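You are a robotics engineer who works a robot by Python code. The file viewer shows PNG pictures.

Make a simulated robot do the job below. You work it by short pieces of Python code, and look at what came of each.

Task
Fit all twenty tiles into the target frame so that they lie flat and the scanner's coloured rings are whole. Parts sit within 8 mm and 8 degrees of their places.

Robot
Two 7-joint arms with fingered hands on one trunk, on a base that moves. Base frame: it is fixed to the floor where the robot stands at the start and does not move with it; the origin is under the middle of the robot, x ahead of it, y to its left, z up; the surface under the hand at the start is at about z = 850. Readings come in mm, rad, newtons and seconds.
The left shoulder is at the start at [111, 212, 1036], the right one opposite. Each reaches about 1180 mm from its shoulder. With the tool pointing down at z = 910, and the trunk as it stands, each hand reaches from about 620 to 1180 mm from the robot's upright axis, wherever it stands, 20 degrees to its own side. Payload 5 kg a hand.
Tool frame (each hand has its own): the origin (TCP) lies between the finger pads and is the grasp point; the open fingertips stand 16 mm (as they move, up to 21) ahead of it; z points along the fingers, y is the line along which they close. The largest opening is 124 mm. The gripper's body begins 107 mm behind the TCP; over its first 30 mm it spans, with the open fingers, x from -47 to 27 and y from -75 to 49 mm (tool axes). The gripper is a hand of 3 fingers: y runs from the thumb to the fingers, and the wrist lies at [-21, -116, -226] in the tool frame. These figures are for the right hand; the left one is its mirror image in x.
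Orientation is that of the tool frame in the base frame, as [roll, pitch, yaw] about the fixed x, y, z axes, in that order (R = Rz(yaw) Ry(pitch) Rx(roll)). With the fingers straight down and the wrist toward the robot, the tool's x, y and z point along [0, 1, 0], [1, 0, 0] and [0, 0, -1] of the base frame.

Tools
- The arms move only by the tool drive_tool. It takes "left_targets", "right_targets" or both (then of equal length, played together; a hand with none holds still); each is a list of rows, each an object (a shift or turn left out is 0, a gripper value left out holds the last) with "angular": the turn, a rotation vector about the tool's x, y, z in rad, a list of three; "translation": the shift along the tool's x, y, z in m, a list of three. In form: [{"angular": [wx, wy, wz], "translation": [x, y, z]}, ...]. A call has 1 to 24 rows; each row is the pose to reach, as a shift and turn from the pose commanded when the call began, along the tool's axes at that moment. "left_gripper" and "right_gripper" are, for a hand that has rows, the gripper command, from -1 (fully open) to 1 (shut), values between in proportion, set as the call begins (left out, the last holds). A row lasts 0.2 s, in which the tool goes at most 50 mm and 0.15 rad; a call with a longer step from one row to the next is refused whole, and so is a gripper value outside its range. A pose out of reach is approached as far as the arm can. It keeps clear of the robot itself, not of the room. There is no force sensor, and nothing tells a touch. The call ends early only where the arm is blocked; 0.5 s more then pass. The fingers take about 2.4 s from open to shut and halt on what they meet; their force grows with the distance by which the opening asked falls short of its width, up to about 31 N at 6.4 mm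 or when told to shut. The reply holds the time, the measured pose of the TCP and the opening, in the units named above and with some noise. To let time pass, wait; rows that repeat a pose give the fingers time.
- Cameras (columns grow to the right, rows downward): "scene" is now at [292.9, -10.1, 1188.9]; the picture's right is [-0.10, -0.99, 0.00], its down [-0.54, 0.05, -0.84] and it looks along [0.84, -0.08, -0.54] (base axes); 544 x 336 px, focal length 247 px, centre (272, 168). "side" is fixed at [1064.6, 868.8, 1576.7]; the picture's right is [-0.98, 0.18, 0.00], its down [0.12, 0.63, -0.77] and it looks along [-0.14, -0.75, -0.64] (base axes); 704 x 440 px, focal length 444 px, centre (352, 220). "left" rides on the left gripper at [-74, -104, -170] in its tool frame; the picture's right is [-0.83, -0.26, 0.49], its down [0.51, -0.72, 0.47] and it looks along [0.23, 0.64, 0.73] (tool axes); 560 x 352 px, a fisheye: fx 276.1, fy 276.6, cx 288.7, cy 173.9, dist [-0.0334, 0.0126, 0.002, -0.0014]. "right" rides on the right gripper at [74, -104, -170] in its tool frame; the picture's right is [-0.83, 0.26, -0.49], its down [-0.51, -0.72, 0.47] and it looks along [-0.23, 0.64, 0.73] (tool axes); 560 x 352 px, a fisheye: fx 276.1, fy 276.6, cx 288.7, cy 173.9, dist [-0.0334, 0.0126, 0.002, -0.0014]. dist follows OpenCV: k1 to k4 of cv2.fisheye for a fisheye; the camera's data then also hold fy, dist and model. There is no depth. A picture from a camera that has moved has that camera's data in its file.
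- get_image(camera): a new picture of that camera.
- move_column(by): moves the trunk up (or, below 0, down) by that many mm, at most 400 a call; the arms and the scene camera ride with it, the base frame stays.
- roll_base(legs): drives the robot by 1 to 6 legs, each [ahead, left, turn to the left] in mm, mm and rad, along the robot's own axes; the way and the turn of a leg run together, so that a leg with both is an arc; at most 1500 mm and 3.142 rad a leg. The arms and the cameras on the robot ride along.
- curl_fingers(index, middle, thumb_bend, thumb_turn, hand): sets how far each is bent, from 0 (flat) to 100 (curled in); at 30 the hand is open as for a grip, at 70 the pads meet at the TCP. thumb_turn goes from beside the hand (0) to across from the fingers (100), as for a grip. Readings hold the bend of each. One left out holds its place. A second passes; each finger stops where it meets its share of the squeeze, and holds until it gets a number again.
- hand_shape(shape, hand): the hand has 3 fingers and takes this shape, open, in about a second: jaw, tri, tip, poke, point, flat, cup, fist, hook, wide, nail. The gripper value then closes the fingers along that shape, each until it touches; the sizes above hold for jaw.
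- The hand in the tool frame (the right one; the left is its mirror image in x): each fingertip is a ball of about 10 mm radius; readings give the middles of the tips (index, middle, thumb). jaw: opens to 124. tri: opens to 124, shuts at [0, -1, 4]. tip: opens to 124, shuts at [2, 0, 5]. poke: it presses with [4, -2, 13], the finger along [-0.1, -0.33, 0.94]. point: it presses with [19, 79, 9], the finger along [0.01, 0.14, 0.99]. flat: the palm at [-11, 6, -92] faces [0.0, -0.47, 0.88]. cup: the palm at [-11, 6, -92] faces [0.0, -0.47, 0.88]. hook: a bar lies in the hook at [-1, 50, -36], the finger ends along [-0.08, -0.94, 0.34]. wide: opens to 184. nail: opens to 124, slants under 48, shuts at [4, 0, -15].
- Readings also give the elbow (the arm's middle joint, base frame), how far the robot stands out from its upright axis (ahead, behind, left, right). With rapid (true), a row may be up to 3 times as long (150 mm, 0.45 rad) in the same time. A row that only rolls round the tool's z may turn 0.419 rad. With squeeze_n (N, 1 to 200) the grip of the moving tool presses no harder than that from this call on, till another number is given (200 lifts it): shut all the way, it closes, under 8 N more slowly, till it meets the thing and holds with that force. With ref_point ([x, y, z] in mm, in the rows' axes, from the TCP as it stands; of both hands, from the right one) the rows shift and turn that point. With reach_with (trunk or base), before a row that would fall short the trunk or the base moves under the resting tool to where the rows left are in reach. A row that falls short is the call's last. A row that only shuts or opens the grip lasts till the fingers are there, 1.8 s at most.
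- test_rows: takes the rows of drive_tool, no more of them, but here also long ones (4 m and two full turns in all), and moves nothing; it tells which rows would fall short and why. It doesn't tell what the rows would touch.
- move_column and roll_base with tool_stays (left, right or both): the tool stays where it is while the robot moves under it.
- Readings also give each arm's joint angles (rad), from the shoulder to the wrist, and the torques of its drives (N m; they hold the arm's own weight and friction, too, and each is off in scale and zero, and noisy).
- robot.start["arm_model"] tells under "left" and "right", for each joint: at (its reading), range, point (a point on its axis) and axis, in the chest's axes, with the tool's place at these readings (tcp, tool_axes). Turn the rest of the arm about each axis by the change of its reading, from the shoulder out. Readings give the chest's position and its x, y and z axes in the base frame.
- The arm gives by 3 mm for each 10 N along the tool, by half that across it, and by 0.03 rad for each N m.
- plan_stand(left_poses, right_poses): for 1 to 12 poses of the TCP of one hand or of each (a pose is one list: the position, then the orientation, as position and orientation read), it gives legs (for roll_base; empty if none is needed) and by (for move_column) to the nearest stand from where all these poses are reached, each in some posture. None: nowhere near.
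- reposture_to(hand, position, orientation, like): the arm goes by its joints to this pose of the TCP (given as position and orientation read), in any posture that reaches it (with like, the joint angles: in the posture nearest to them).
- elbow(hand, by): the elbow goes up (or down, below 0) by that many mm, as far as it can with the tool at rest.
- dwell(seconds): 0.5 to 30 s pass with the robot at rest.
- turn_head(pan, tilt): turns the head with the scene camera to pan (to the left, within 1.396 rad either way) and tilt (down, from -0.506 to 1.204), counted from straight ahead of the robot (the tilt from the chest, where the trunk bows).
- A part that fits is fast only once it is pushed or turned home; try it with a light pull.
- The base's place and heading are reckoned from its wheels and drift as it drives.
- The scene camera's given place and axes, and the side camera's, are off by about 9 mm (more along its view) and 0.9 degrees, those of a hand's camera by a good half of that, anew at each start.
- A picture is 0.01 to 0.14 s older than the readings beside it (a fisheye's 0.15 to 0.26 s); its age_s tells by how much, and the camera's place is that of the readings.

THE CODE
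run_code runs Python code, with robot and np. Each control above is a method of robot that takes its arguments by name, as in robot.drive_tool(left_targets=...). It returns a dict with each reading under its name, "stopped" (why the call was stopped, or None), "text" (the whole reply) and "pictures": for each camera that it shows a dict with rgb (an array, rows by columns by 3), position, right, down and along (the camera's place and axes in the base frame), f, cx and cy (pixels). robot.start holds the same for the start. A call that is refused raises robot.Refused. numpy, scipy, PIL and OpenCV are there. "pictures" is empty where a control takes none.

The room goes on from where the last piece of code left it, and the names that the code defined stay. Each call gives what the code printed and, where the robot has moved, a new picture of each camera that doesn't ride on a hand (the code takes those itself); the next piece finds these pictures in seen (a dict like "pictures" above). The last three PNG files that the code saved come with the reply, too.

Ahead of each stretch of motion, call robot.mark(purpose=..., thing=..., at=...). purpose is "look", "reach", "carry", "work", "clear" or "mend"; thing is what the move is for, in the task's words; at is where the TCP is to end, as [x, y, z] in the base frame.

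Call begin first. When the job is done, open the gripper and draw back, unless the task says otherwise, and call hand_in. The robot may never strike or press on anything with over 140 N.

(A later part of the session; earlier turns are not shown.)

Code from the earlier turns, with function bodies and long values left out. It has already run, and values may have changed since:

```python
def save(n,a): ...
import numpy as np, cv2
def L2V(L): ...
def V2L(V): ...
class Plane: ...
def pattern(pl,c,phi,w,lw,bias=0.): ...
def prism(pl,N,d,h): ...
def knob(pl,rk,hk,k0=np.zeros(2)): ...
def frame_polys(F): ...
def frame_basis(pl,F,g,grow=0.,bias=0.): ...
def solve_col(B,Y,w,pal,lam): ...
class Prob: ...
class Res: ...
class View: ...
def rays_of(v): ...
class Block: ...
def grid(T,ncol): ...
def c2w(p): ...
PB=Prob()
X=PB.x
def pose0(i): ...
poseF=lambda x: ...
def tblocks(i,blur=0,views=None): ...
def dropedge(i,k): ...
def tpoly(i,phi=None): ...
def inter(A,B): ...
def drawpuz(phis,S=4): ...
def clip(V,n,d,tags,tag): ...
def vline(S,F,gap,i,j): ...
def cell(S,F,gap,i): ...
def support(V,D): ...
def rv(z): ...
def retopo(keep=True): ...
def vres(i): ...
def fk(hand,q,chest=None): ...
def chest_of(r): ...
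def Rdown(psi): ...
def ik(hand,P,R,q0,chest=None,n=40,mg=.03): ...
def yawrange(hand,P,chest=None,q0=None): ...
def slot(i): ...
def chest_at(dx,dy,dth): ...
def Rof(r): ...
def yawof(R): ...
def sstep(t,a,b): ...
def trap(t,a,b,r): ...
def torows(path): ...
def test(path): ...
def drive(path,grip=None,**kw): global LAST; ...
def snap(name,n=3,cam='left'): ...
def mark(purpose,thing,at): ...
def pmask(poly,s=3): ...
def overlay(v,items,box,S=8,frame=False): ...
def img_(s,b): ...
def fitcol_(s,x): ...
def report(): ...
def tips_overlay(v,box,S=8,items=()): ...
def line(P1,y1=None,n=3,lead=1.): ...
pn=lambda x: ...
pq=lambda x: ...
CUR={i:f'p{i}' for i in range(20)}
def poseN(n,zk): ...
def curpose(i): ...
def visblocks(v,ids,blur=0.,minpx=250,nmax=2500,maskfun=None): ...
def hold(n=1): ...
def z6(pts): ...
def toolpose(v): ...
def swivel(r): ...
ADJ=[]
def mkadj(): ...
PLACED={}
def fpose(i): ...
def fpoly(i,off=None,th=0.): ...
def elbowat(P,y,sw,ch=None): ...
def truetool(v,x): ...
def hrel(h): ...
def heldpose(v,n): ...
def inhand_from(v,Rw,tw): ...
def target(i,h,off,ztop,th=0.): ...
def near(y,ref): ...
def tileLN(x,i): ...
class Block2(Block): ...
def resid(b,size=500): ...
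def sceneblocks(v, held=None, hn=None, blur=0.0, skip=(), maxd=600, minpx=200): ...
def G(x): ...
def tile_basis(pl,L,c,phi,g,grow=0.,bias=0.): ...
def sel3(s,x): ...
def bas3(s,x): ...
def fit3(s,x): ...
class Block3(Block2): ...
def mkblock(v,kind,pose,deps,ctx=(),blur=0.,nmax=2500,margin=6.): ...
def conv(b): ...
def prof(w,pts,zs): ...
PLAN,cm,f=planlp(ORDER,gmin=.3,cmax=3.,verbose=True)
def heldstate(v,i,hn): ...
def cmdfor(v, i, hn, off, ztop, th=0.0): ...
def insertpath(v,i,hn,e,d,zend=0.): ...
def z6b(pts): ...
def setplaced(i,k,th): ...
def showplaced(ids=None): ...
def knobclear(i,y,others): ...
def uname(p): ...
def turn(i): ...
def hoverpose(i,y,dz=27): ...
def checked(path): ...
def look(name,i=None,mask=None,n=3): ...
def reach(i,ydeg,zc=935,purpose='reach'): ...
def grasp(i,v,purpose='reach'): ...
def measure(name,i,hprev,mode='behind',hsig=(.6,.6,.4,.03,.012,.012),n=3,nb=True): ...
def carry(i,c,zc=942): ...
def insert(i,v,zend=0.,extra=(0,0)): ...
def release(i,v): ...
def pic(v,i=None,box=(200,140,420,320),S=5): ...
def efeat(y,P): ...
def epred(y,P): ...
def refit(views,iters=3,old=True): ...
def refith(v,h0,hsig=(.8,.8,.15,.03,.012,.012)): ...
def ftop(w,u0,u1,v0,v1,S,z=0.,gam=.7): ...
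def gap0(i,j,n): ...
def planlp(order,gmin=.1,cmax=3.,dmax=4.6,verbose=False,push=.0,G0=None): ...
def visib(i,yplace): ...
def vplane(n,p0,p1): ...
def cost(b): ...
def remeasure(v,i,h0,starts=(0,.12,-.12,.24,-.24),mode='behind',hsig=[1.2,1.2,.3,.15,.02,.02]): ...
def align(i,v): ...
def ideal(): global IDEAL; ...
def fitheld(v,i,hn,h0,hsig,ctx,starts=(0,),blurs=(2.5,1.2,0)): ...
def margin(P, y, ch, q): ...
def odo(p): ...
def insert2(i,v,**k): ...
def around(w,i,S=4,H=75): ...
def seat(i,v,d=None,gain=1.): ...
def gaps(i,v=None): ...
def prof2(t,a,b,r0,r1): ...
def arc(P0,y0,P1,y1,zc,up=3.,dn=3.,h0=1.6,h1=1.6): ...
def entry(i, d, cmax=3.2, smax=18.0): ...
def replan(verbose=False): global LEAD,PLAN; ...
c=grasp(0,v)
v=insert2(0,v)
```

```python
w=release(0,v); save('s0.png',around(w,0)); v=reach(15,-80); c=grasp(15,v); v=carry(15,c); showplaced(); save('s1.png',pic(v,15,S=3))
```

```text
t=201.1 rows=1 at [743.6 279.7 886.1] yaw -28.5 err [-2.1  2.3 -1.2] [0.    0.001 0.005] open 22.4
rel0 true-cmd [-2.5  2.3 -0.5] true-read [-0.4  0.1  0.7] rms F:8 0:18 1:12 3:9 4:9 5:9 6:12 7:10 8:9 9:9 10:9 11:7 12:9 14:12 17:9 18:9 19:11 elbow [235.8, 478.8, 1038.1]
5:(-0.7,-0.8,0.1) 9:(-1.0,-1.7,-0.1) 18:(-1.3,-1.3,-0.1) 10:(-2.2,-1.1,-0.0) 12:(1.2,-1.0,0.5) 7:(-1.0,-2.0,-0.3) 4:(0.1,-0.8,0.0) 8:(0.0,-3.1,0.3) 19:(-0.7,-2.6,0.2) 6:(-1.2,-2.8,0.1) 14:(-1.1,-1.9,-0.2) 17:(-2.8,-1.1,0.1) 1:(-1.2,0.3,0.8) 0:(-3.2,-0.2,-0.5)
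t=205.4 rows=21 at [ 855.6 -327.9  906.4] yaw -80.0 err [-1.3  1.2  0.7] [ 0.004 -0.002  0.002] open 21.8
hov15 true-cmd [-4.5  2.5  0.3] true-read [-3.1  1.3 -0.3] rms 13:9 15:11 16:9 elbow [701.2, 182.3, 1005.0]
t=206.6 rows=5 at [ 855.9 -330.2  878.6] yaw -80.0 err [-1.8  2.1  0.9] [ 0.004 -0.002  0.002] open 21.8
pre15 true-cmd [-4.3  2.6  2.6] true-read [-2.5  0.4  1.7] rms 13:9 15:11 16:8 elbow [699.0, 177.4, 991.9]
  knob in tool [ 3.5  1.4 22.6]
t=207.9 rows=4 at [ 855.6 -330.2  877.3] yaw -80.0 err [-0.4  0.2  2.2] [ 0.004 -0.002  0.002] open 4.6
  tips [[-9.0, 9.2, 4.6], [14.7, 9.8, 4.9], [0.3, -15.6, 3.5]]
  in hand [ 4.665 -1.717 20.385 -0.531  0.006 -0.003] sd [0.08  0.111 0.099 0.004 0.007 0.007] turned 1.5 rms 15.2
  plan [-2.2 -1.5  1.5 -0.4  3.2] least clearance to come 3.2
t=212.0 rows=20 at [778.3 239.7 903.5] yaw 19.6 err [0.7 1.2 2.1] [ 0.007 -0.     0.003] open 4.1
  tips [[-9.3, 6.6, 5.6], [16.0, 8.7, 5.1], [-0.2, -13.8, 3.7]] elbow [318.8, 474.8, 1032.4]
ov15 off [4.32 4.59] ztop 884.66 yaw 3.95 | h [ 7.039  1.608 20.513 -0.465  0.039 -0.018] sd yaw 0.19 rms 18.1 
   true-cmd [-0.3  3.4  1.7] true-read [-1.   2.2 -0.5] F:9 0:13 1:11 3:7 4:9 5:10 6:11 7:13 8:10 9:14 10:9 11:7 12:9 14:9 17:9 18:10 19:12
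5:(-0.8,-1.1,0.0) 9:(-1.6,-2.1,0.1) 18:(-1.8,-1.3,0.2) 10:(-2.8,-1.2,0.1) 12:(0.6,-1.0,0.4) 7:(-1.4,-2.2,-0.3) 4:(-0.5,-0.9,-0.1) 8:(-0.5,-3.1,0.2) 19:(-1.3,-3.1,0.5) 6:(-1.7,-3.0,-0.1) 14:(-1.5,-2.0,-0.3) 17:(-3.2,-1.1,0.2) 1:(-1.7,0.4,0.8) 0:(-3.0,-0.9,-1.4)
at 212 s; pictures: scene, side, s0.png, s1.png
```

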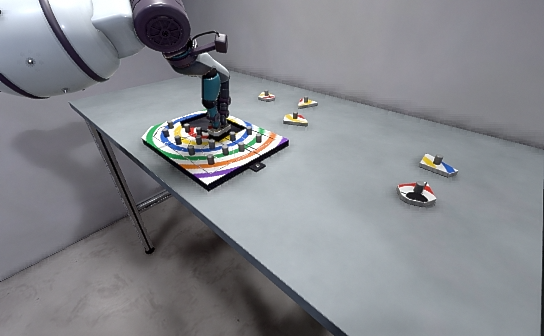

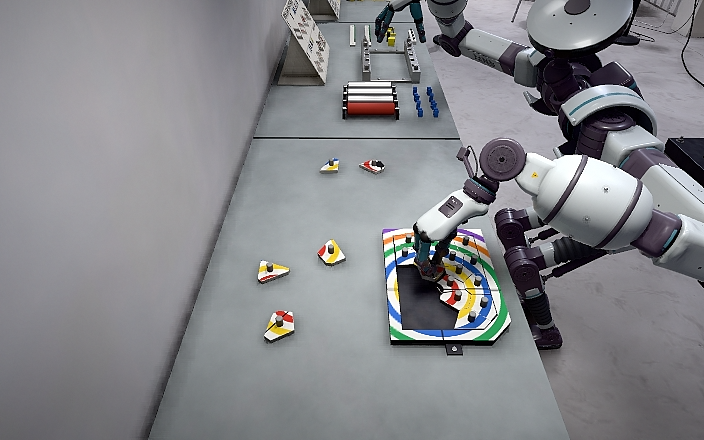

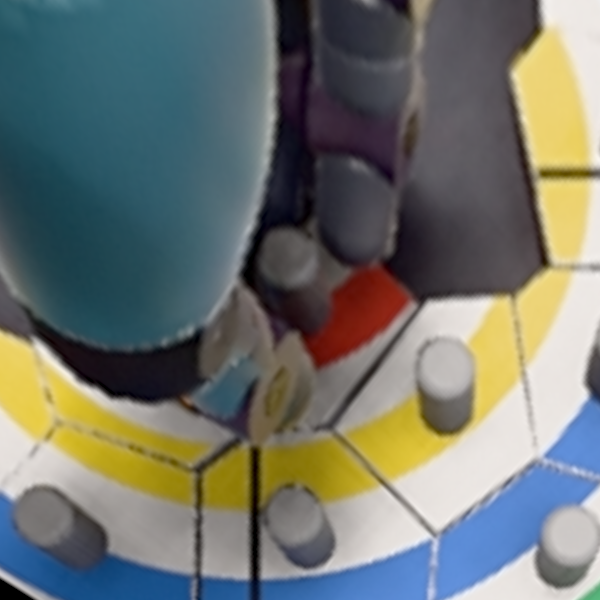

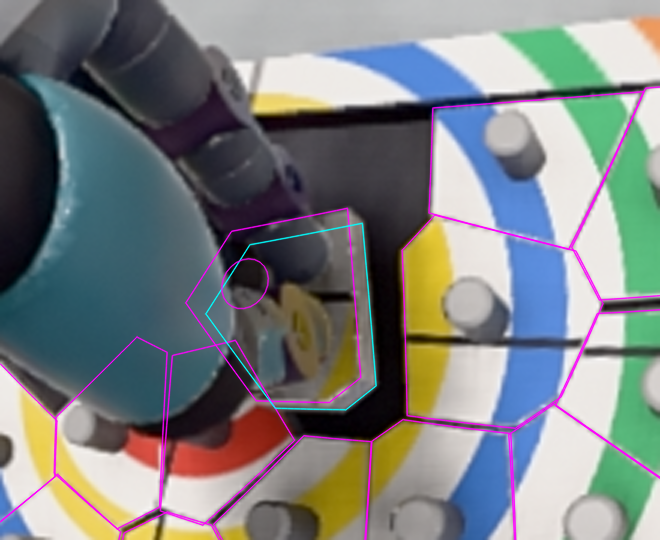

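```python
v=insert2(15,v,extra=(0,.3)); print(gaps(15,v)); save('s0.png',around(v,15))
```

```text
plan [-2.2 -1.5  1.5 -0.4  3.2] 3.2
t=213.7 rows=8 at [769.4 235.2 883.3] yaw 15.7 err [0.7 2.2 1.5] [ 0.001 -0.004  0.004] open 4.1
  tips [[-9.1, 7.9, 4.7], [14.9, 9.5, 5.1], [0.5, -12.6, 3.2]]
dn15 off [-3.27 -1.31] ztop 864.51 yaw 3.01 | h [ 6.881  1.013 20.609 -0.414 -0.004 -0.009] sd yaw 0.26 rms 16.9 
   true-cmd [-0.1  3.9  1.8] true-read [-0.8  1.6  0.3] F:8 0:17 1:10 3:7 4:9 5:9 6:11 7:13 8:10 9:13 10:9 11:7 12:9 14:10 17:9 18:10 19:13
  -> off [-3.3 -1.4] z 0.1 yaw 3.0 h [ 6.86   0.927 20.522 -0.414 -0.005 -0.009] torque change [-3.1  1.2 -1.7  1.1  0.9 -0.5 -0.1]
5:(-0.9,-1.1,0.5) 9:(-1.0,-1.5,-1.7) 18:(-1.8,-1.3,0.2) 10:(-2.8,-1.1,0.0) 12:(0.5,-1.0,0.3) 7:(-1.9,-1.9,-0.1) 4:(-0.5,-0.8,0.1) 8:(-0.5,-3.1,0.1) 19:(-2.3,-3.1,0.3) 6:(-1.7,-2.9,-0.1) 14:(-1.5,-1.9,-0.3) 17:(-3.2,-1.0,0.2) 1:(-1.8,0.4,1.0) 0:(-2.8,-1.1,-2.1)
{0: -1.2, 7: 0.0, 8: 1.9, 19: -0.2}
at 214 s; pictures: scene, side, s0.png
```

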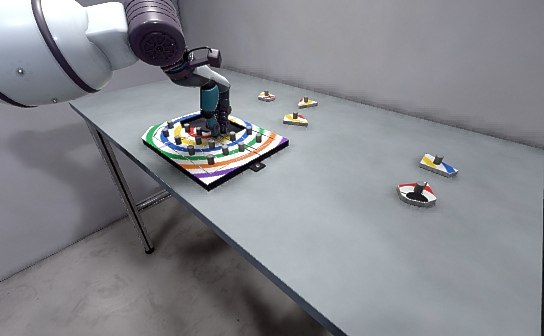

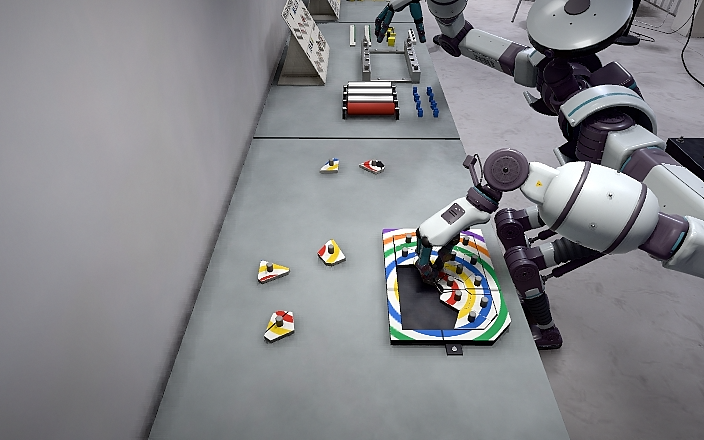

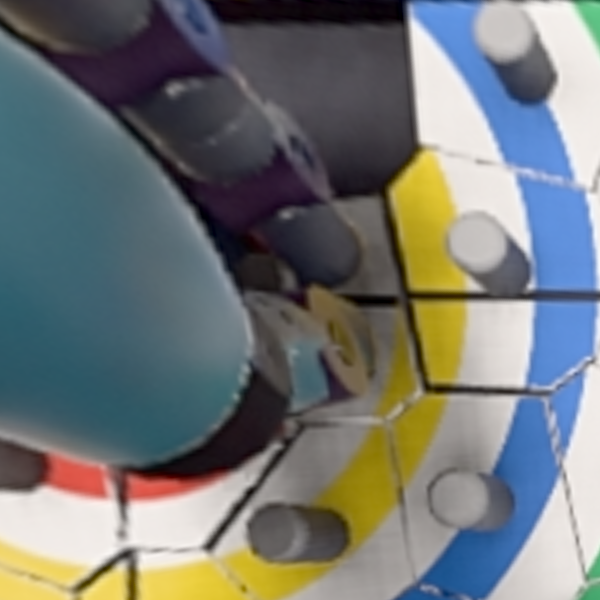

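```python
save('s1.png',pic(v,15,box=(250,190,370,300),S=8)); save('s0.png',around(v,15,S=8,H=45)); showplaced([9,8,7,15] if 15 in PLACED else [9,8,7]); print(slot(9),slot(8),slot(15),slot(7),slot(11))
```

```text
9:(-1.0,-1.5,-1.7) 8:(-0.5,-3.1,0.1) 7:(-1.9,-1.9,-0.1)
[673.183 232.089] [770.434 198.002] [771.997 246.679] [715.269 211.501] [824.995 242.469]
at 214 s; pictures: s1.png, s0.png
```

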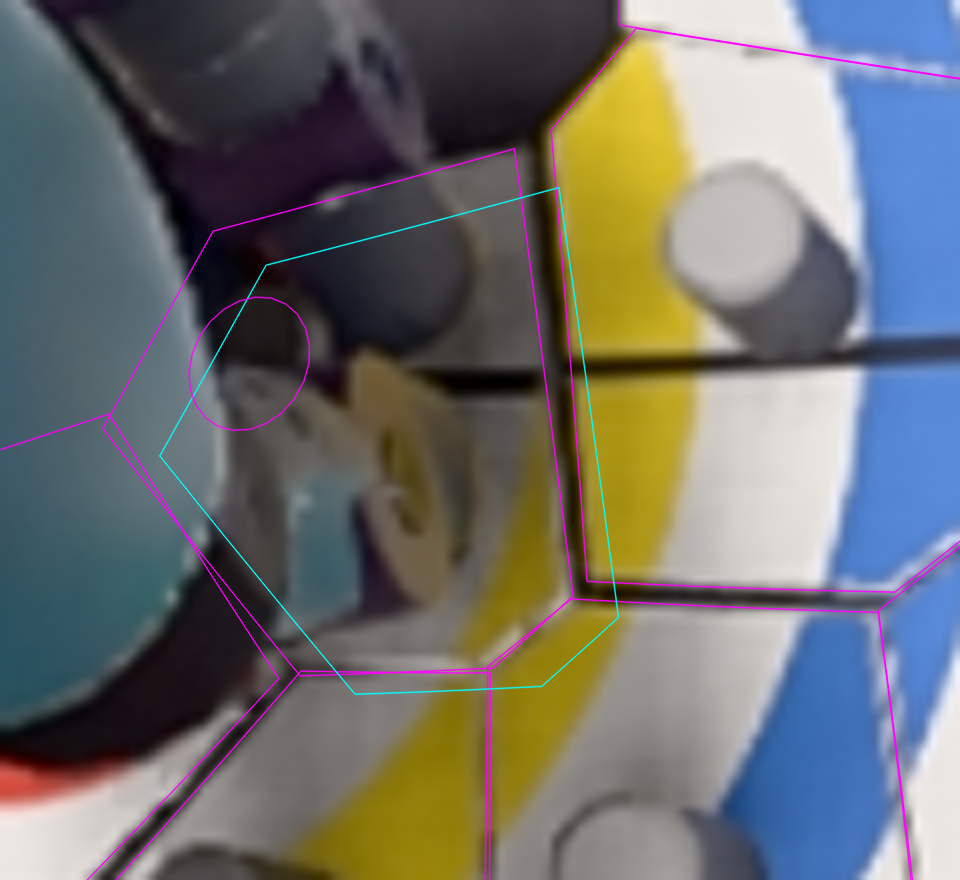

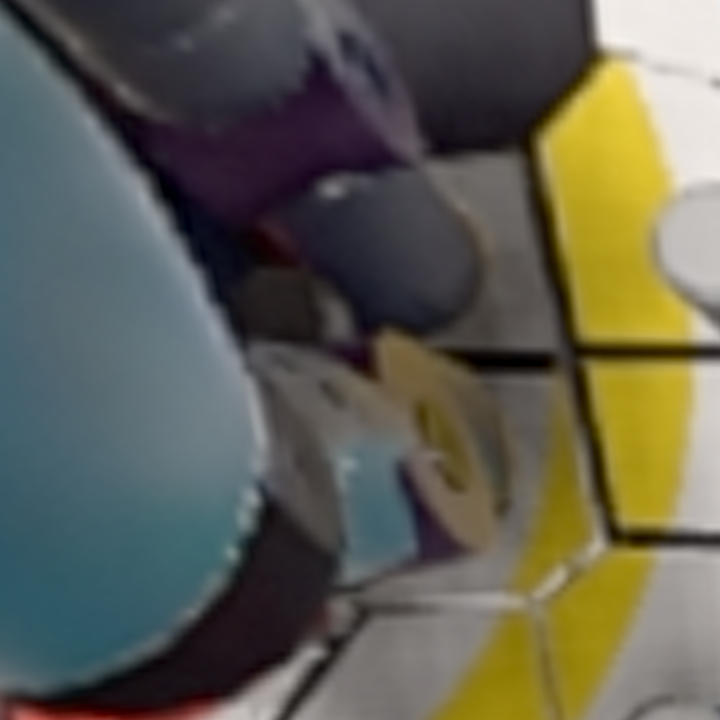

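```python
def refit(w,ids,sig=(1.5,1.5,.05),i=None):
    fr=[CUR[j] for j in ids]
    for f in fr: PB.prior[f]=(X[f].copy(),np.array(sig))
    for bl in (1.5,0):
        sb=(sceneblocks(w,i,w.hn,bl,maxd=480) if i is not None else sceneblocks(w,blur=bl))[0]
        bs=[b for b in sb if b.kind in ids]
        if bs: PB.solve(bs,[CUR[b.kind] for b in bs],5)
    showplaced(ids)
w=release(15,v); refit(w,[15,0,9]); save('s0.png',around(w,15)); v=reach(11,-100); c=grasp(11,v); v=carry(11,c); showplaced(); save('s1.png',pic(v,11,S=3))
```

```text
t=215.2 rows=1 at [769.4 235.2 883.3] yaw 15.7 err [-0.6  1.3  0.9] [ 0.001 -0.002  0.002] open 19.1
rel15 true-cmd [-1.8  3.1  1. ] true-read [-1.2  1.7  0. ] rms F:8 0:15 1:10 2:9 3:7 4:9 5:9 6:11 7:14 8:11 9:13 10:9 11:7 12:9 14:10 15:17 17:9 18:10 19:13 elbow [298.6, 478.6, 1035.5]
5:(-0.9,-1.1,0.5) 9:(-1.0,-1.5,-1.7) 18:(-1.8,-1.3,0.2) 10:(-2.8,-1.1,0.0) 12:(0.5,-1.0,0.3) 7:(-1.9,-1.9,-0.1) 4:(-0.5,-0.8,0.1) 8:(-0.5,-3.1,0.1) 19:(-2.3,-3.1,0.3) 6:(-1.7,-2.9,-0.1) 14:(-1.5,-1.9,-0.3) 17:(-3.2,-1.0,0.2) 1:(-1.8,0.4,1.0) 0:(-2.8,-1.1,-2.1) 15:(-2.8,-1.8,2.0)
15:(-2.3,-1.8,0.3) 0:(-2.0,-1.4,-2.7) 9:(-1.0,-1.6,-1.5)
t=219.6 rows=20 at [978.5 134.3 906.4] yaw -100.0 err [ 0.9  0.9 -0.7] [0.002 0.001 0.001] open 18.9
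hov11 true-cmd [-1.2  0.2 -2.2] true-read [-2.1 -0.7 -1.5] rms F:16 3:5 4:19 5:3 7:4 8:4 10:4 11:3 12:17 13:5 15:5 16:6 18:3 elbow [606.9, 327.0, 1009.6]
t=220.7 rows=5 at [975.6 136.8 881.1] yaw -100.0 err [-2.5  0.   0.7] [0.002 0.001 0.001] open 18.9
pre11 true-cmd [-1.7 -0.2  0.4] true-read [ 0.7 -0.2 -0.3] rms F:19 3:5 4:20 5:3 7:4 8:10 10:16 11:4 12:19 13:5 15:6 16:6 18:3 elbow [598.9, 334.3, 995.5]
  knob in tool [ 4.3  1.  22.9]
t=222.0 rows=4 at [976.1 137.1 879.6] yaw -100.0 err [-1.7  0.1  0.5] [0.002 0.001 0.001] open 3.8
  tips [[-9.5, 6.2, 4.3], [16.6, 11.3, 4.6], [-1.3, -11.7, 3.0]]
  in hand [ 4.317  1.206 19.437 -1.08   0.005 -0.   ] sd [0.219 0.311 0.1   0.012 0.008 0.008] turned 0.3 rms 3.5
  plan [ 0.8 -2.4 -2.4 15.3  3.1] least clearance to come 3.14
t=226.3 rows=19 at [838.7 244.  942. ] yaw 38.8 err [-0.3  3.5  1.8] [-0.001 -0.005  0.007] open 2.2
t=227.6 rows=6 at [830.1 250.7 902.6] yaw 51.1 err [-0.8  2.7  0.3] [0.    0.001 0.004] open 0.8
  tips [[-8.3, 5.6, 3.9], [16.4, 12.2, 5.9], [0.4, -11.2, 3.1]] elbow [418.0, 448.6, 1022.6]
ov11 off [-5.64 17.4 ] ztop 882.98 yaw 7.89 | h [ 6.497  0.66  19.442 -0.95   0.064 -0.014] sd yaw 0.3 rms 18.0 
   true-cmd [-2.7  5.4 -0.2] true-read [-1.9  2.6 -0.5] F:9 0:12 1:10 2:8 3:7 4:10 6:10 7:11 8:13 12:10 14:10 15:14 17:10 19:10
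5:(-0.9,-1.1,0.5) 9:(-1.0,-1.6,-1.5) 18:(-1.8,-1.3,0.2) 10:(-2.8,-1.1,0.0) 12:(0.2,-1.1,0.6) 7:(-2.4,-2.1,0.1) 4:(-0.7,-0.8,0.2) 8:(-0.9,-3.0,0.3) 19:(-2.7,-2.9,0.3) 6:(-2.0,-2.9,-0.0) 14:(-1.4,-1.8,-0.5) 17:(-3.2,-1.1,-0.0) 1:(-2.0,0.6,0.9) 0:(-2.8,-1.1,-2.3) 15:(-2.5,-2.4,0.1)
at 228 s; pictures: scene, side, s0.png, s1.png
```

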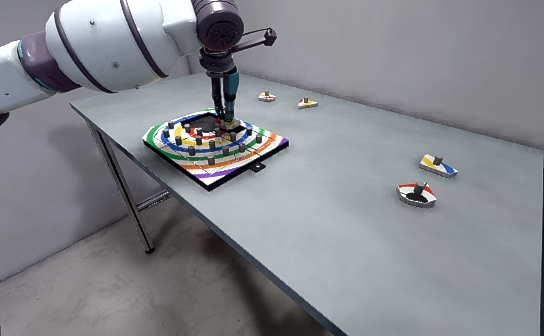

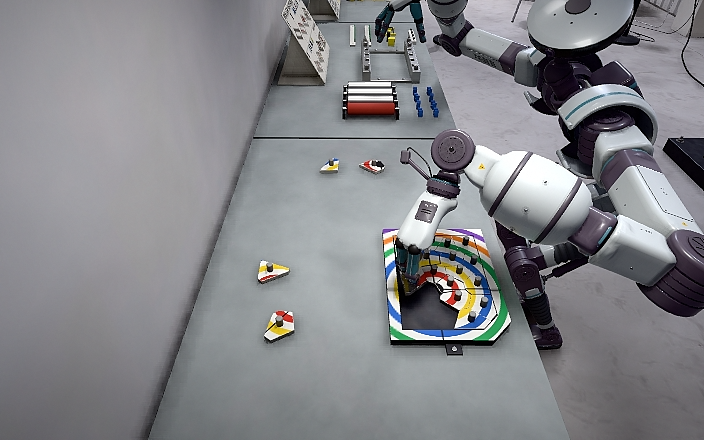

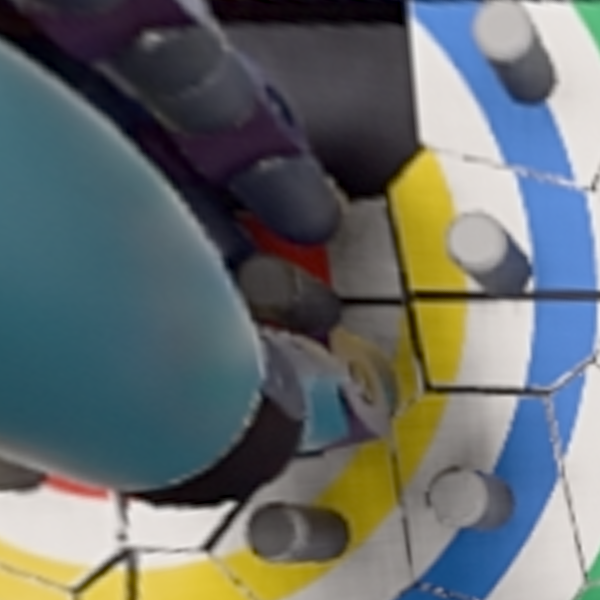

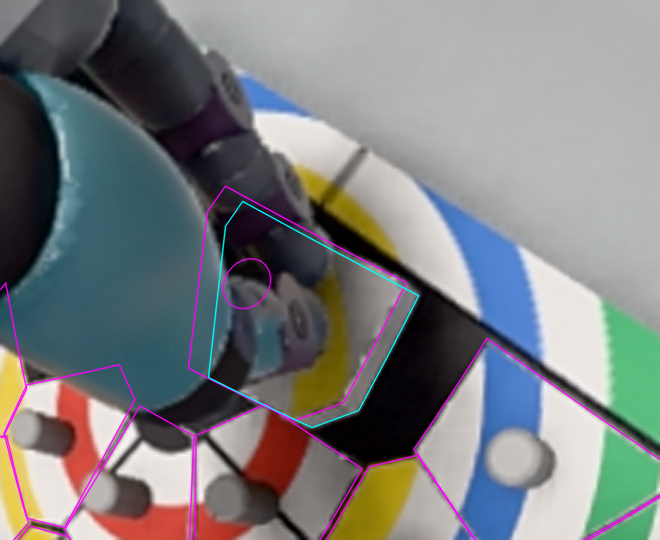

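```python
v=align(11,v); save('s1.png',pic(v,11,S=4)); print(gaps(11,v))
```

```text
t=228.7 rows=3 at [831.9 245.8 899.6] yaw 43.2 err [-1.9  1.9  0.5] [-0.001 -0.002 -0.002] open 0.8
  tips [[-8.3, 5.6, 3.9], [16.4, 12.2, 5.9], [0.4, -11.2, 3.1]] plan [ 0.8 -2.4 -2.4 13.6  3.2]
al11 off [-2.09 13.21] ztop 880.25 yaw -0.47 | h [ 6.483  0.791 19.511 -0.951  0.085 -0.019] sd yaw 0.32 rms 18.0 
   true-cmd [-2.6  4.8  0.2] true-read [-0.7  2.9 -0.3] F:9 0:11 1:9 2:8 3:7 4:10 6:10 8:13 12:10 14:10 15:13 17:9 19:11
{4: 14.7, 8: 12.5, 104: 2.6, 15: 3.3}
at 229 s; pictures: scene, side, s1.png
```

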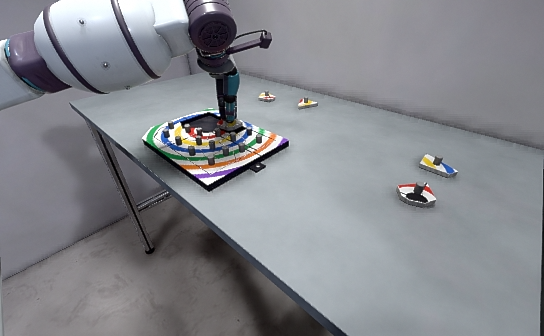

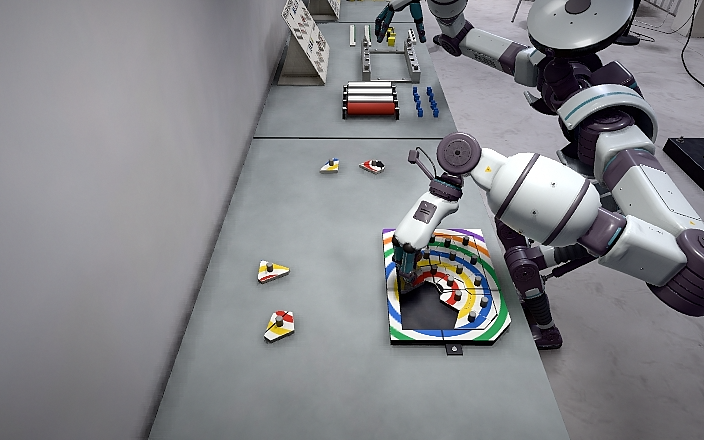

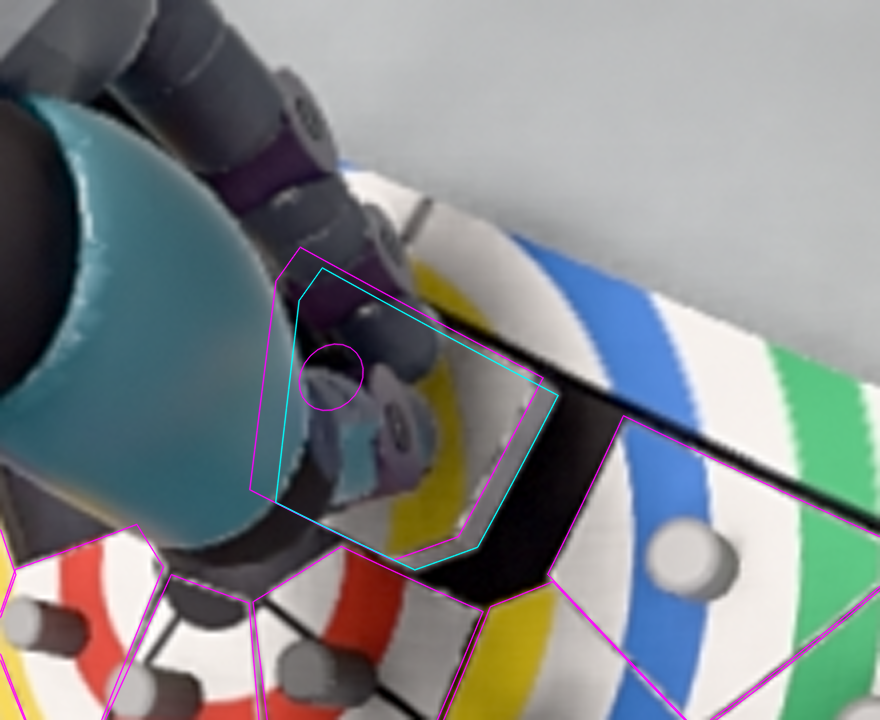

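```python
v=insert2(11,v,extra=(-.3,-.3)); print(gaps(11,v)); save('s0.png',around(v,11))
```

```text
plan [ 0.8 -2.4 -2.4 13.3  3.2] 3.2
t=230.6 rows=8 at [831.5 228.9 883.8] yaw 43.7 err [-0.8  1.6  1.4] [ 0.001 -0.001  0.001] open 1.8
  tips [[-9.0, 5.0, 3.4], [16.4, 12.2, 5.9], [0.4, -11.2, 3.1]]
dn11 off [ 0.33 -4.17] ztop 865.47 yaw -0.06 | h [ 6.38   0.846 20.159 -0.952  0.01   0.006] sd yaw 0.33 rms 17.3 
   true-cmd [-3.2  4.2  1.9] true-read [-2.4  2.6  0.5] F:8 0:11 1:9 2:8 3:7 4:12 6:10 7:12 8:13 10:13 12:9 14:10 15:15 17:10 19:9
  -> off [ 0.4 -4.2] z 1.0 yaw -0.1 h [ 6.342  0.872 20.164 -0.952  0.011  0.005] torque change [-0.  -1.  -2.1  1.2  0.4  0.2 -0.2]
5:(-0.9,-1.1,0.5) 9:(-1.0,-1.6,-1.5) 18:(-1.8,-1.3,0.2) 10:(-3.4,-1.3,-0.0) 12:(0.2,-1.0,0.5) 7:(-2.2,-2.2,0.6) 4:(0.3,-1.9,0.3) 8:(-1.0,-2.9,0.2) 19:(-2.9,-2.7,0.5) 6:(-2.1,-2.8,-0.1) 14:(-1.6,-1.8,-0.6) 17:(-3.3,-1.1,-0.2) 1:(-2.0,0.7,0.7) 0:(-3.0,-1.0,-2.3) 15:(-2.6,-3.0,0.3)
{4: -1.4, 8: 0.7, 104: 0.4, 15: 3.5}
at 231 s; pictures: scene, side, s0.png
```

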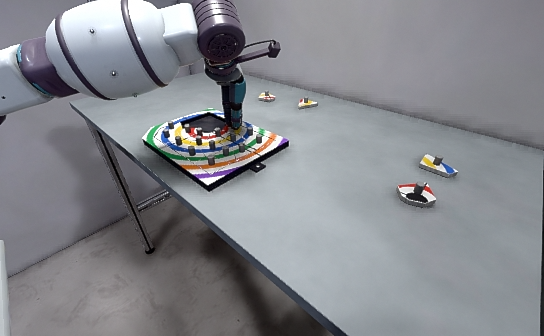

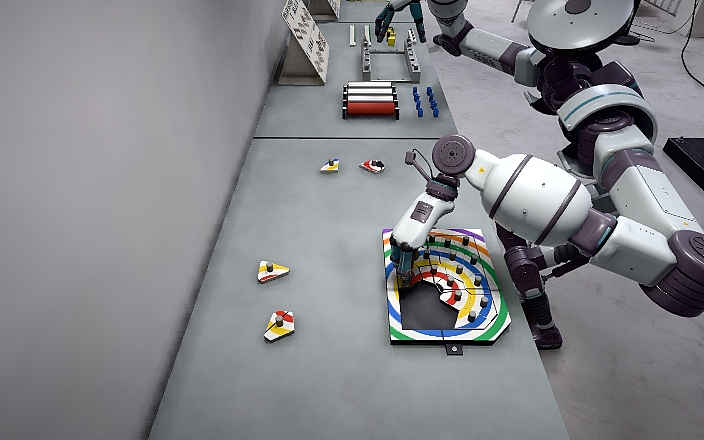

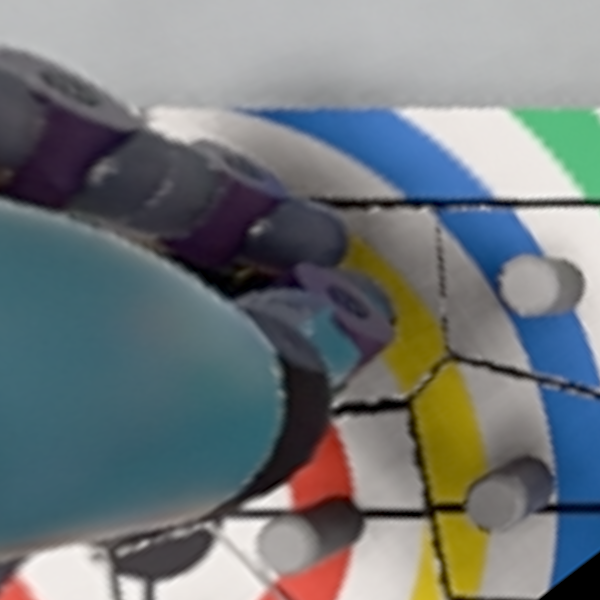

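```python
w=release(11,v); refit(w,[11,4,15]); save('s0.png',around(w,11)); v=reach(16,10); c=grasp(16,v); v=carry(16,c); showplaced(); save('s1.png',pic(v,16,S=3))
```

```text
t=232.0 rows=1 at [831.5 228.9 883.8] yaw 43.7 err [-2.4  0.9  2.1] [-0.002 -0.001 -0.001] open 19.6
rel11 true-cmd [-2.9  3.4  0.9] true-read [-0.5  2.5 -1.2] rms F:9 0:11 1:9 2:8 3:7 4:13 6:10 7:12 8:14 10:14 11:17 12:10 14:10 15:15 17:9 19:9 elbow [413.6, 453.4, 1021.6]
5:(-0.9,-1.1,0.5) 9:(-1.0,-1.6,-1.5) 18:(-1.8,-1.3,0.2) 10:(-3.4,-1.3,-0.0) 12:(0.2,-1.0,0.5) 7:(-2.2,-2.2,0.6) 4:(0.3,-1.9,0.3) 8:(-1.0,-2.9,0.2) 19:(-2.9,-2.7,0.5) 6:(-2.1,-2.8,-0.1) 14:(-1.6,-1.8,-0.6) 17:(-3.3,-1.1,-0.2) 1:(-2.0,0.7,0.7) 0:(-3.0,-1.0,-2.3) 15:(-2.6,-3.0,0.3) 11:(0.5,-4.2,0.1)
11:(0.6,-4.3,0.3) 4:(0.7,-2.1,0.2) 15:(-3.0,-2.5,1.8)
t=235.6 rows=17 at [ 800.8 -213.9  906.4] yaw 10.0 err [-0.7  0.2 -1.4] [-0.    -0.005  0.001] open 19.7
hov16 true-cmd [-3.4  1.1  0.5] true-read [-2.7  0.9  1.8] rms 10:12 13:7 16:12 18:13 elbow [675.4, 225.8, 1079.6]
t=236.9 rows=5 at [ 802.3 -213.   878.4] yaw 10.0 err [0.5 1.6 1.8] [-0.    -0.005  0.001] open 19.7
pre16 true-cmd [-2.8  1.9  2.6] true-read [-3.2  0.3  0.8] rms 13:8 16:13 elbow [673.6, 225.9, 1073.3]
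  knob in tool [ 3.1  0.7 22.4]
t=238.2 rows=4 at [ 801.8 -213.7  877.3] yaw 10.0 err [-0.8  0.6  1.5] [-0.001 -0.003  0.001] open 3.4
  tips [[-9.1, 9.5, 5.4], [16.3, 11.3, 5.2], [-0.5, -13.2, 3.2]]
  in hand [ 2.699 -0.869 20.048 -0.322 -0.013  0.004] sd [0.074 0.093 0.098 0.003 0.006 0.006] turned 0.6 rms 14.6
  plan [ 0.2 -3.7  0.5 -1.4  3.2] least clearance to come 3.2
t=242.0 rows=18 at [806.5 285.3 903.2] yaw 7.6 err [-3.3  0.6 -0.1] [-0.001 -0.002 -0.   ] open 2.2
  tips [[-7.4, 10.1, 5.1], [15.6, 10.3, 4.3], [0.0, -12.5, 3.0]] elbow [307.0, 475.7, 1016.3]
ov16 off [-0.23  1.01] ztop 883.28 yaw 0.42 | h [ 3.965  0.378 19.743 -0.313  0.01  -0.033] sd yaw 0.2 rms 16.5 
   true-cmd [-3.1  3.5 -0.2] true-read [ 0.2  2.9 -0.1] F:9 0:13 1:13 2:8 3:8 4:9 5:9 6:12 7:11 8:10 9:11 10:9 11:9 12:9 14:13 15:12 17:9 18:11 19:11
5:(-1.4,-1.1,0.2) 9:(-1.4,-1.6,-1.9) 18:(-2.2,-1.2,0.2) 10:(-3.1,-1.2,0.0) 12:(0.4,-1.0,0.4) 7:(-2.0,-2.1,0.2) 4:(0.8,-2.2,0.2) 8:(-0.9,-2.9,0.3) 19:(-2.8,-2.8,0.2) 6:(-2.2,-2.8,-0.1) 14:(-1.8,-2.0,0.1) 17:(-3.5,-1.1,0.1) 1:(-2.2,0.6,0.6) 0:(-3.1,-1.1,-2.2) 15:(-2.7,-2.7,0.9) 11:(0.8,-3.7,0.1)
at 242 s; pictures: scene, side, s0.png, s1.png
```

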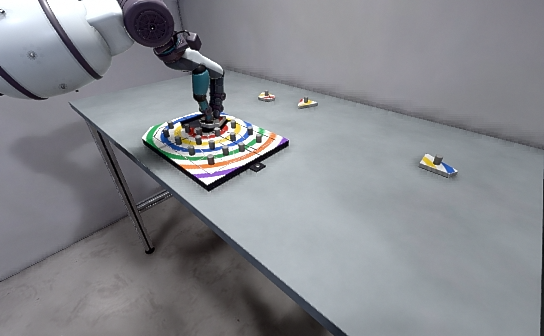

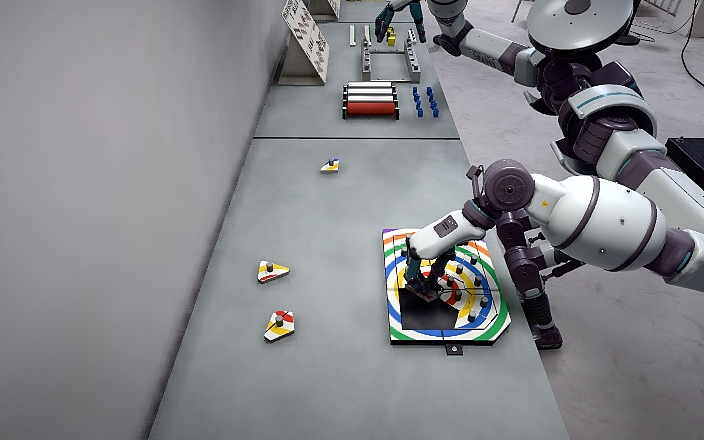

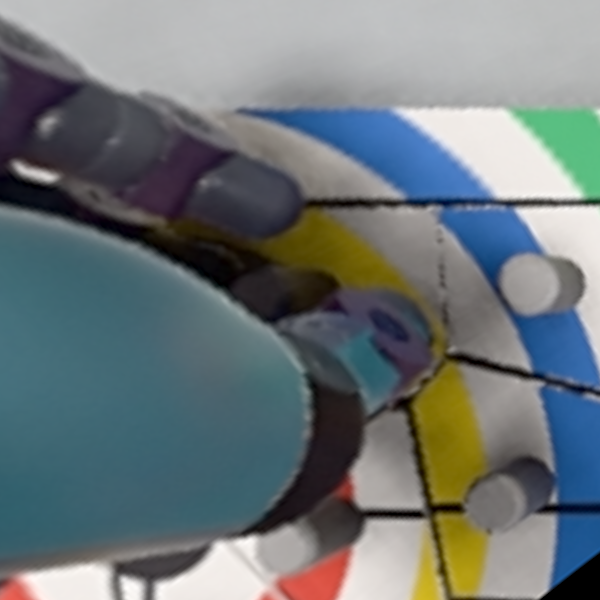

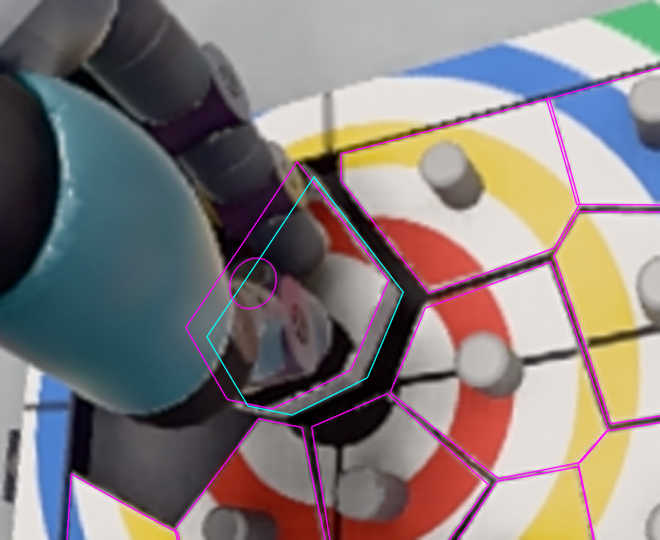

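```python
print(gaps(16,v)); v=insert2(16,v,extra=(-.8,0)); print(gaps(16,v)); save('s0.png',around(v,16))
```

```text
{0: 3.6, 1: 2.5, 11: 5.2, 15: 5.1}
  plan [ 0.2 -3.7  0.1 -1.3  3.2] 3.2
t=243.7 rows=8 at [804.8 280.  884.4] yaw 7.2 err [-1.1  2.   2.6] [ 0.001 -0.001  0.007] open 2.5
  tips [[-7.4, 10.1, 5.1], [15.6, 10.3, 4.3], [0.0, -12.5, 3.0]]
dn16 off [-0.3  -4.96] ztop 866.53 yaw 2.57 | h [ 4.025  0.352 19.53  -0.277 -0.     0.004] sd yaw 0.28 rms 19.0 
   true-cmd [-2.6  2.9  1.7] true-read [-1.5  0.9 -0.9] F:9 0:14 1:14 2:8 3:7 4:9 5:9 6:13 7:10 8:10 10:9 11:9 12:9 14:11 15:11 17:8 18:10 19:11
  -> off [-0.3 -4.9] z 2.1 yaw 2.7 h [ 4.039  0.338 19.531 -0.275  0.001  0.004] torque change [-1.8  1.6 -0.9  0.7  0.3  0.   0. ]
5:(-1.4,-1.1,0.2) 9:(-1.4,-1.6,-1.9) 18:(-2.3,-1.3,0.4) 10:(-3.1,-1.2,0.0) 12:(0.5,-1.0,0.4) 7:(-1.9,-2.3,0.0) 4:(0.9,-2.3,0.2) 8:(-0.9,-3.0,0.3) 19:(-2.9,-2.8,0.2) 6:(-2.5,-2.6,0.1) 14:(-2.0,-2.2,0.8) 17:(-3.6,-1.1,0.0) 1:(-2.3,0.7,0.7) 0:(-3.0,-1.2,-2.3) 15:(-2.1,-3.6,-0.1) 11:(0.8,-3.7,-0.1)
{0: 1.0, 1: 3.7, 11: -0.3, 15: 0.0}
at 244 s; pictures: scene, side, s0.png
```

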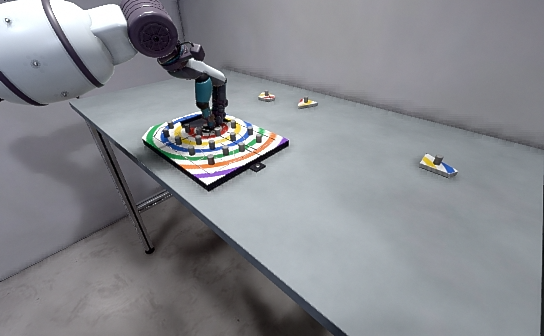

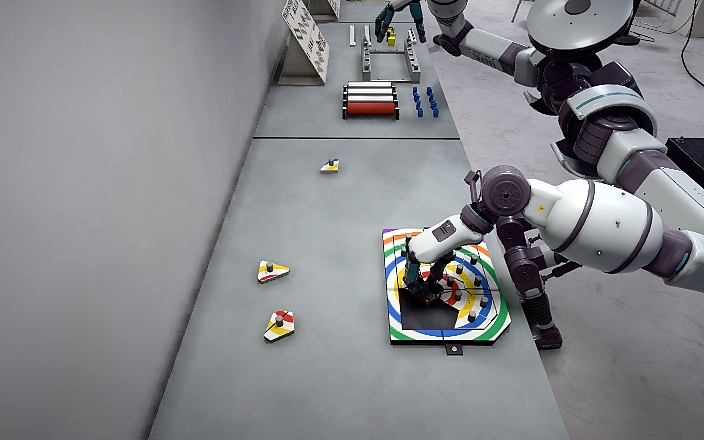

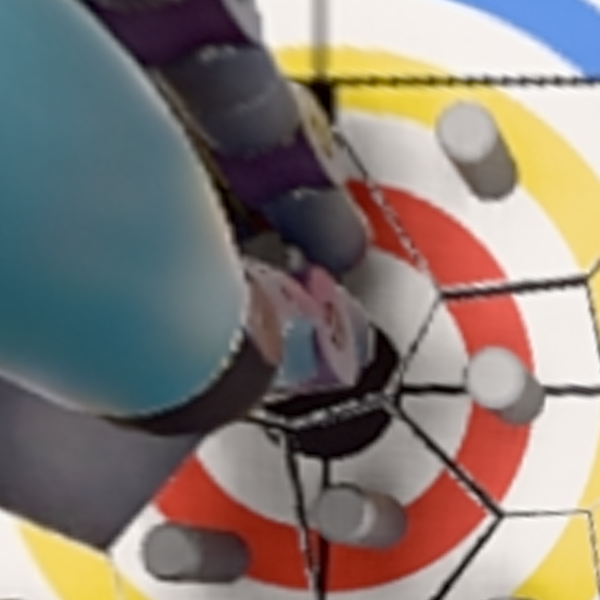

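```python
o,z,a=heldstate(v,16,v.hn); p=cmdfor(v,16,v.hn,o+[0,.6],X['zf'][0]-.2,a*.5); mark('carry','set tile 16 fully down',p[0]); drive([p,p]); v=measure('st16',16,v.hn,'level')
w=release(16,v); refit(w,[16,11,15]); save('s0.png',around(w,16)); replan(); print(PLAN)
v=reach(2,-30); c=grasp(2,v); v=carry(2,c); showplaced(); save('s1.png',pic(v,2,S=3))
```

```text
t=244.2 rows=2 at [804.9 280.6 882.1] yaw 5.9 err [-1.5  2.1  1.3] [ 0.    -0.003  0.004] open 2.5
st16 off [-0.25 -5.06] ztop 866.13 yaw 2.37 | h [ 3.925  0.236 19.422 -0.271  0.002  0.001] sd yaw 0.26 rms 18.6 
   true-cmd [-2.5  2.3  3.5] true-read [-1.   0.2  2.2] F:8 0:14 1:14 2:8 3:7 4:9 5:8 6:14 7:10 8:10 10:9 11:9 12:8 14:11 15:10 17:8 18:10 19:10
t=245.7 rows=1 at [804.9 280.6 882.1] yaw 5.9 err [-1.6  1.9  0.8] [ 0.    -0.003  0.004] open 22.7
rel16 true-cmd [-3.3  3.1  1.4] true-read [-1.6  1.2  0.6] rms F:8 0:14 1:14 2:8 3:8 4:9 5:9 6:13 7:11 8:10 9:12 10:9 11:10 12:8 14:11 15:11 16:20 17:8 18:10 19:10 elbow [297.6, 479.3, 1018.2]
5:(-1.4,-1.1,0.0) 9:(-1.4,-1.6,-1.9) 18:(-2.4,-1.2,0.4) 10:(-3.1,-1.2,-0.0) 12:(0.5,-1.0,0.3) 7:(-1.9,-2.2,0.0) 4:(0.9,-2.3,0.2) 8:(-0.8,-3.0,0.3) 19:(-2.8,-2.8,0.2) 6:(-2.4,-2.7,-0.0) 14:(-2.0,-2.2,0.9) 17:(-3.6,-1.1,0.2) 1:(-2.3,0.7,0.7) 0:(-3.1,-1.2,-2.1) 15:(-2.1,-3.7,-0.2) 11:(1.0,-3.6,-0.3) 16:(0.5,-4.6,2.8)
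16:(2.2,-3.1,1.6) 11:(1.1,-3.6,-0.6) 15:(-1.9,-3.8,-0.9)
{2: array([-3.625, -1.238,  2.724, -0.527,  2.414])}
t=248.9 rows=14 at [1104.5  311.4  906.8] yaw -30.0 err [0.9 3.  2.3] [-0.001  0.002  0.006] open 20.9
hov2 true-cmd [-0.1  3.4  1.6] true-read [-1.   0.4 -0.7] rms 2:10 3:7 elbow [588.7, 341.2, 1030.1]
t=250.3 rows=5 at [1103.3  310.2  877.3] yaw -30.0 err [-2.4  1.4  1.9] [-0.001 -0.001  0.007] open 20.9
pre2 true-cmd [-1.7  2.8  0.4] true-read [ 0.7  1.4 -1.5] rms 2:10 3:7 elbow [579.9, 351.3, 1019.5]
  knob in tool [ 5.3  2.6 19.1]
t=251.5 rows=4 at [1104.6  310.8  877.3] yaw -30.0 err [-2.5  1.1  0.8] [-0.002  0.003  0.004] open 3.8
  tips [[-8.9, 7.3, 5.1], [15.8, 15.7, 5.5], [0.0, -10.4, 3.8]]
  in hand [ 5.772  1.359 19.233 -0.324  0.004 -0.029] sd [0.058 0.082 0.095 0.003 0.006 0.005] turned 0.2 rms 10.0
  plan [-3.6 -1.2  2.7 -0.5  2.4] least clearance to come 2.41
t=254.8 rows=15 at [788.5 342.5 902.3] yaw 7.8 err [-0.7  3.5 -2. ] [0.002 0.002 0.004] open 0.0
  tips [[-8.2, 1.5, 2.8], [15.9, 13.6, 6.0], [0.1, -9.8, 3.7]] elbow [257.7, 480.5, 1041.5]
ov2 off [3.77 3.52] ztop 881.7 yaw 6.91 | h [ 6.898  2.655 19.207 -0.205  0.019 -0.03 ] sd yaw 0.18 rms 11.3 
   true-cmd [-1.   5.  -1.4] true-read [-0.3  1.5  0.6] F:10 0:11 1:10 4:9 5:8 6:10 7:11 8:10 9:10 10:9 11:10 12:9 14:12 15:11 16:12 17:13 18:10 19:10
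5:(-1.3,-0.9,0.0) 9:(-1.5,-1.8,-0.6) 18:(-2.2,-1.4,0.1) 10:(-2.8,-1.3,0.0) 12:(0.6,-1.0,0.4) 7:(-1.9,-2.2,-0.4) 4:(0.9,-2.3,0.3) 8:(-0.7,-3.1,0.3) 19:(-2.6,-2.8,0.2) 6:(-2.0,-2.8,0.1) 14:(-1.8,-2.1,-0.2) 17:(-3.4,-1.2,0.4) 1:(-2.1,0.4,0.6) 0:(-2.9,-1.1,-2.1) 15:(-1.7,-4.0,-0.8) 11:(1.3,-3.5,-0.4) 16:(3.3,-2.5,1.4)
at 255 s; pictures: scene, side, s0.png, s1.png
```

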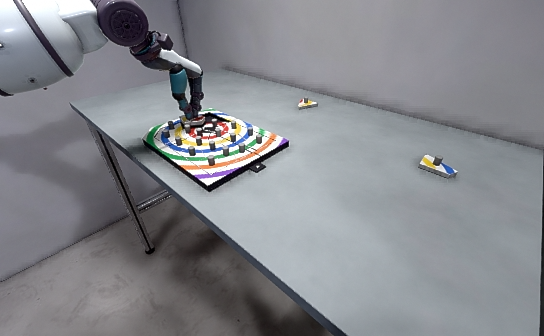

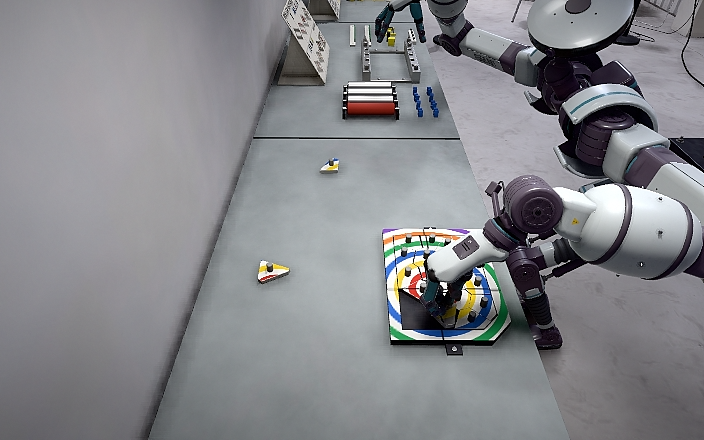

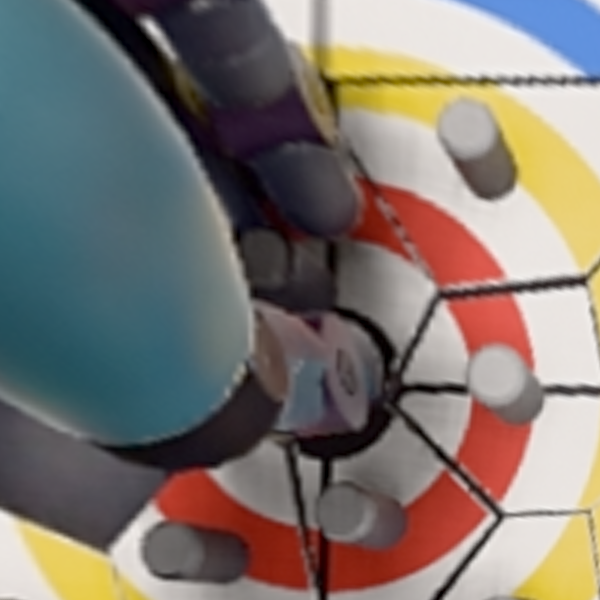

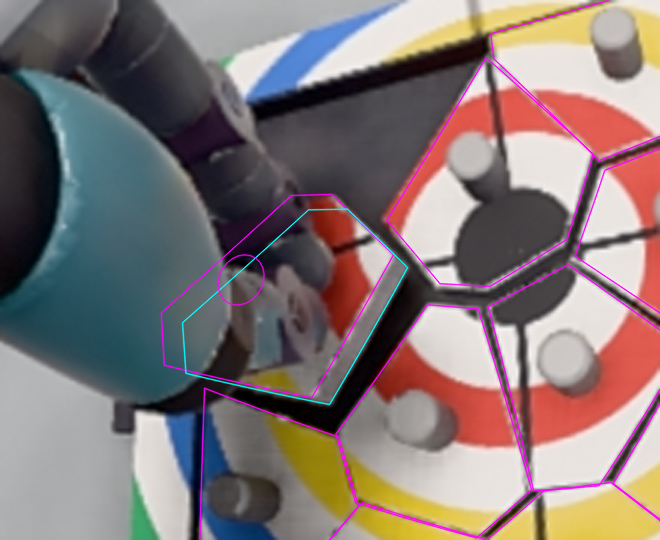

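```python
refit(v,[16,11,15,0,1,17],i=2); replan(); print(PLAN, gaps(2,v))
for j in (2,3,13,16): print(j,[(q if p==j else p, (n if p==j else -n).round(2)) for p,q,n in ADJ if j in (p,q)])
im=ftop(v,-60,110,-50,130,5); im=np.ascontiguousarray(np.clip(im,0,255).astype(np.uint8))
def px(P): return np.c_[(130-P[:,1])*5,(110-P[:,0])*5]
for j in PLACED: cv2.polylines(im,[np.round(px(fpoly(j))*8).astype(np.int32)],True,(255,0,255),1,cv2.LINE_AA,3)
for j in (2,3,13):
    cv2.polylines(im,[np.round(px(fpoly(j,IDEAL[j][:2],0.))*8).astype(np.int32)],True,(0,255,0),1,cv2.LINE_AA,3)
    k=px((-X[f'c{j}']+IDEAL[j][:2])[None])[0]; cv2.circle(im,(int(k[0]),int(k[1])),35,(0,255,0),1); cv2.putText(im,str(j),(int(k[0])-10,int(k[1])+5),0,.7,(0,255,0),2)
save('s0.png',im)
```

```text
16:(4.4,-1.8,-0.1) 11:(1.2,-3.6,-0.3) 15:(-1.6,-4.0,-0.7) 0:(-2.9,-1.1,-2.3) 1:(-2.1,0.4,0.6) 17:(-3.3,-1.2,0.7)
{2: array([-3.625, -1.238,  3.006, -0.696,  2.582])} {1: 4.5, 100: -3.0, 17: 1.9, 16: 3.9}
2 [(1, array([-0.65, -0.76])), (100, array([0., 1.])), (17, array([-0.92,  0.39])), (16, array([ 0.53, -0.85])), (3, array([ 0.95, -0.3 ])), (13, array([0.88, 0.47]))]
3 [(2, array([-0.95,  0.3 ])), (16, array([-0.63, -0.77])), (11, array([-0.03, -1.  ])), (104, array([ 1., -0.])), (13, array([-0.4 ,  0.92]))]
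13 [(2, array([-0.88, -0.47])), (3, array([ 0.4 , -0.92])), (100, array([0., 1.])), (104, array([ 1., -0.]))]
16 [(0, array([-0.94, -0.33])), (1, array([-0.96,  0.27])), (2, array([-0.53,  0.85])), (3, array([0.63, 0.77])), (11, array([ 0.52, -0.85])), (15, array([-0.46, -0.89]))]
at 255 s; pictures: s0.png
```

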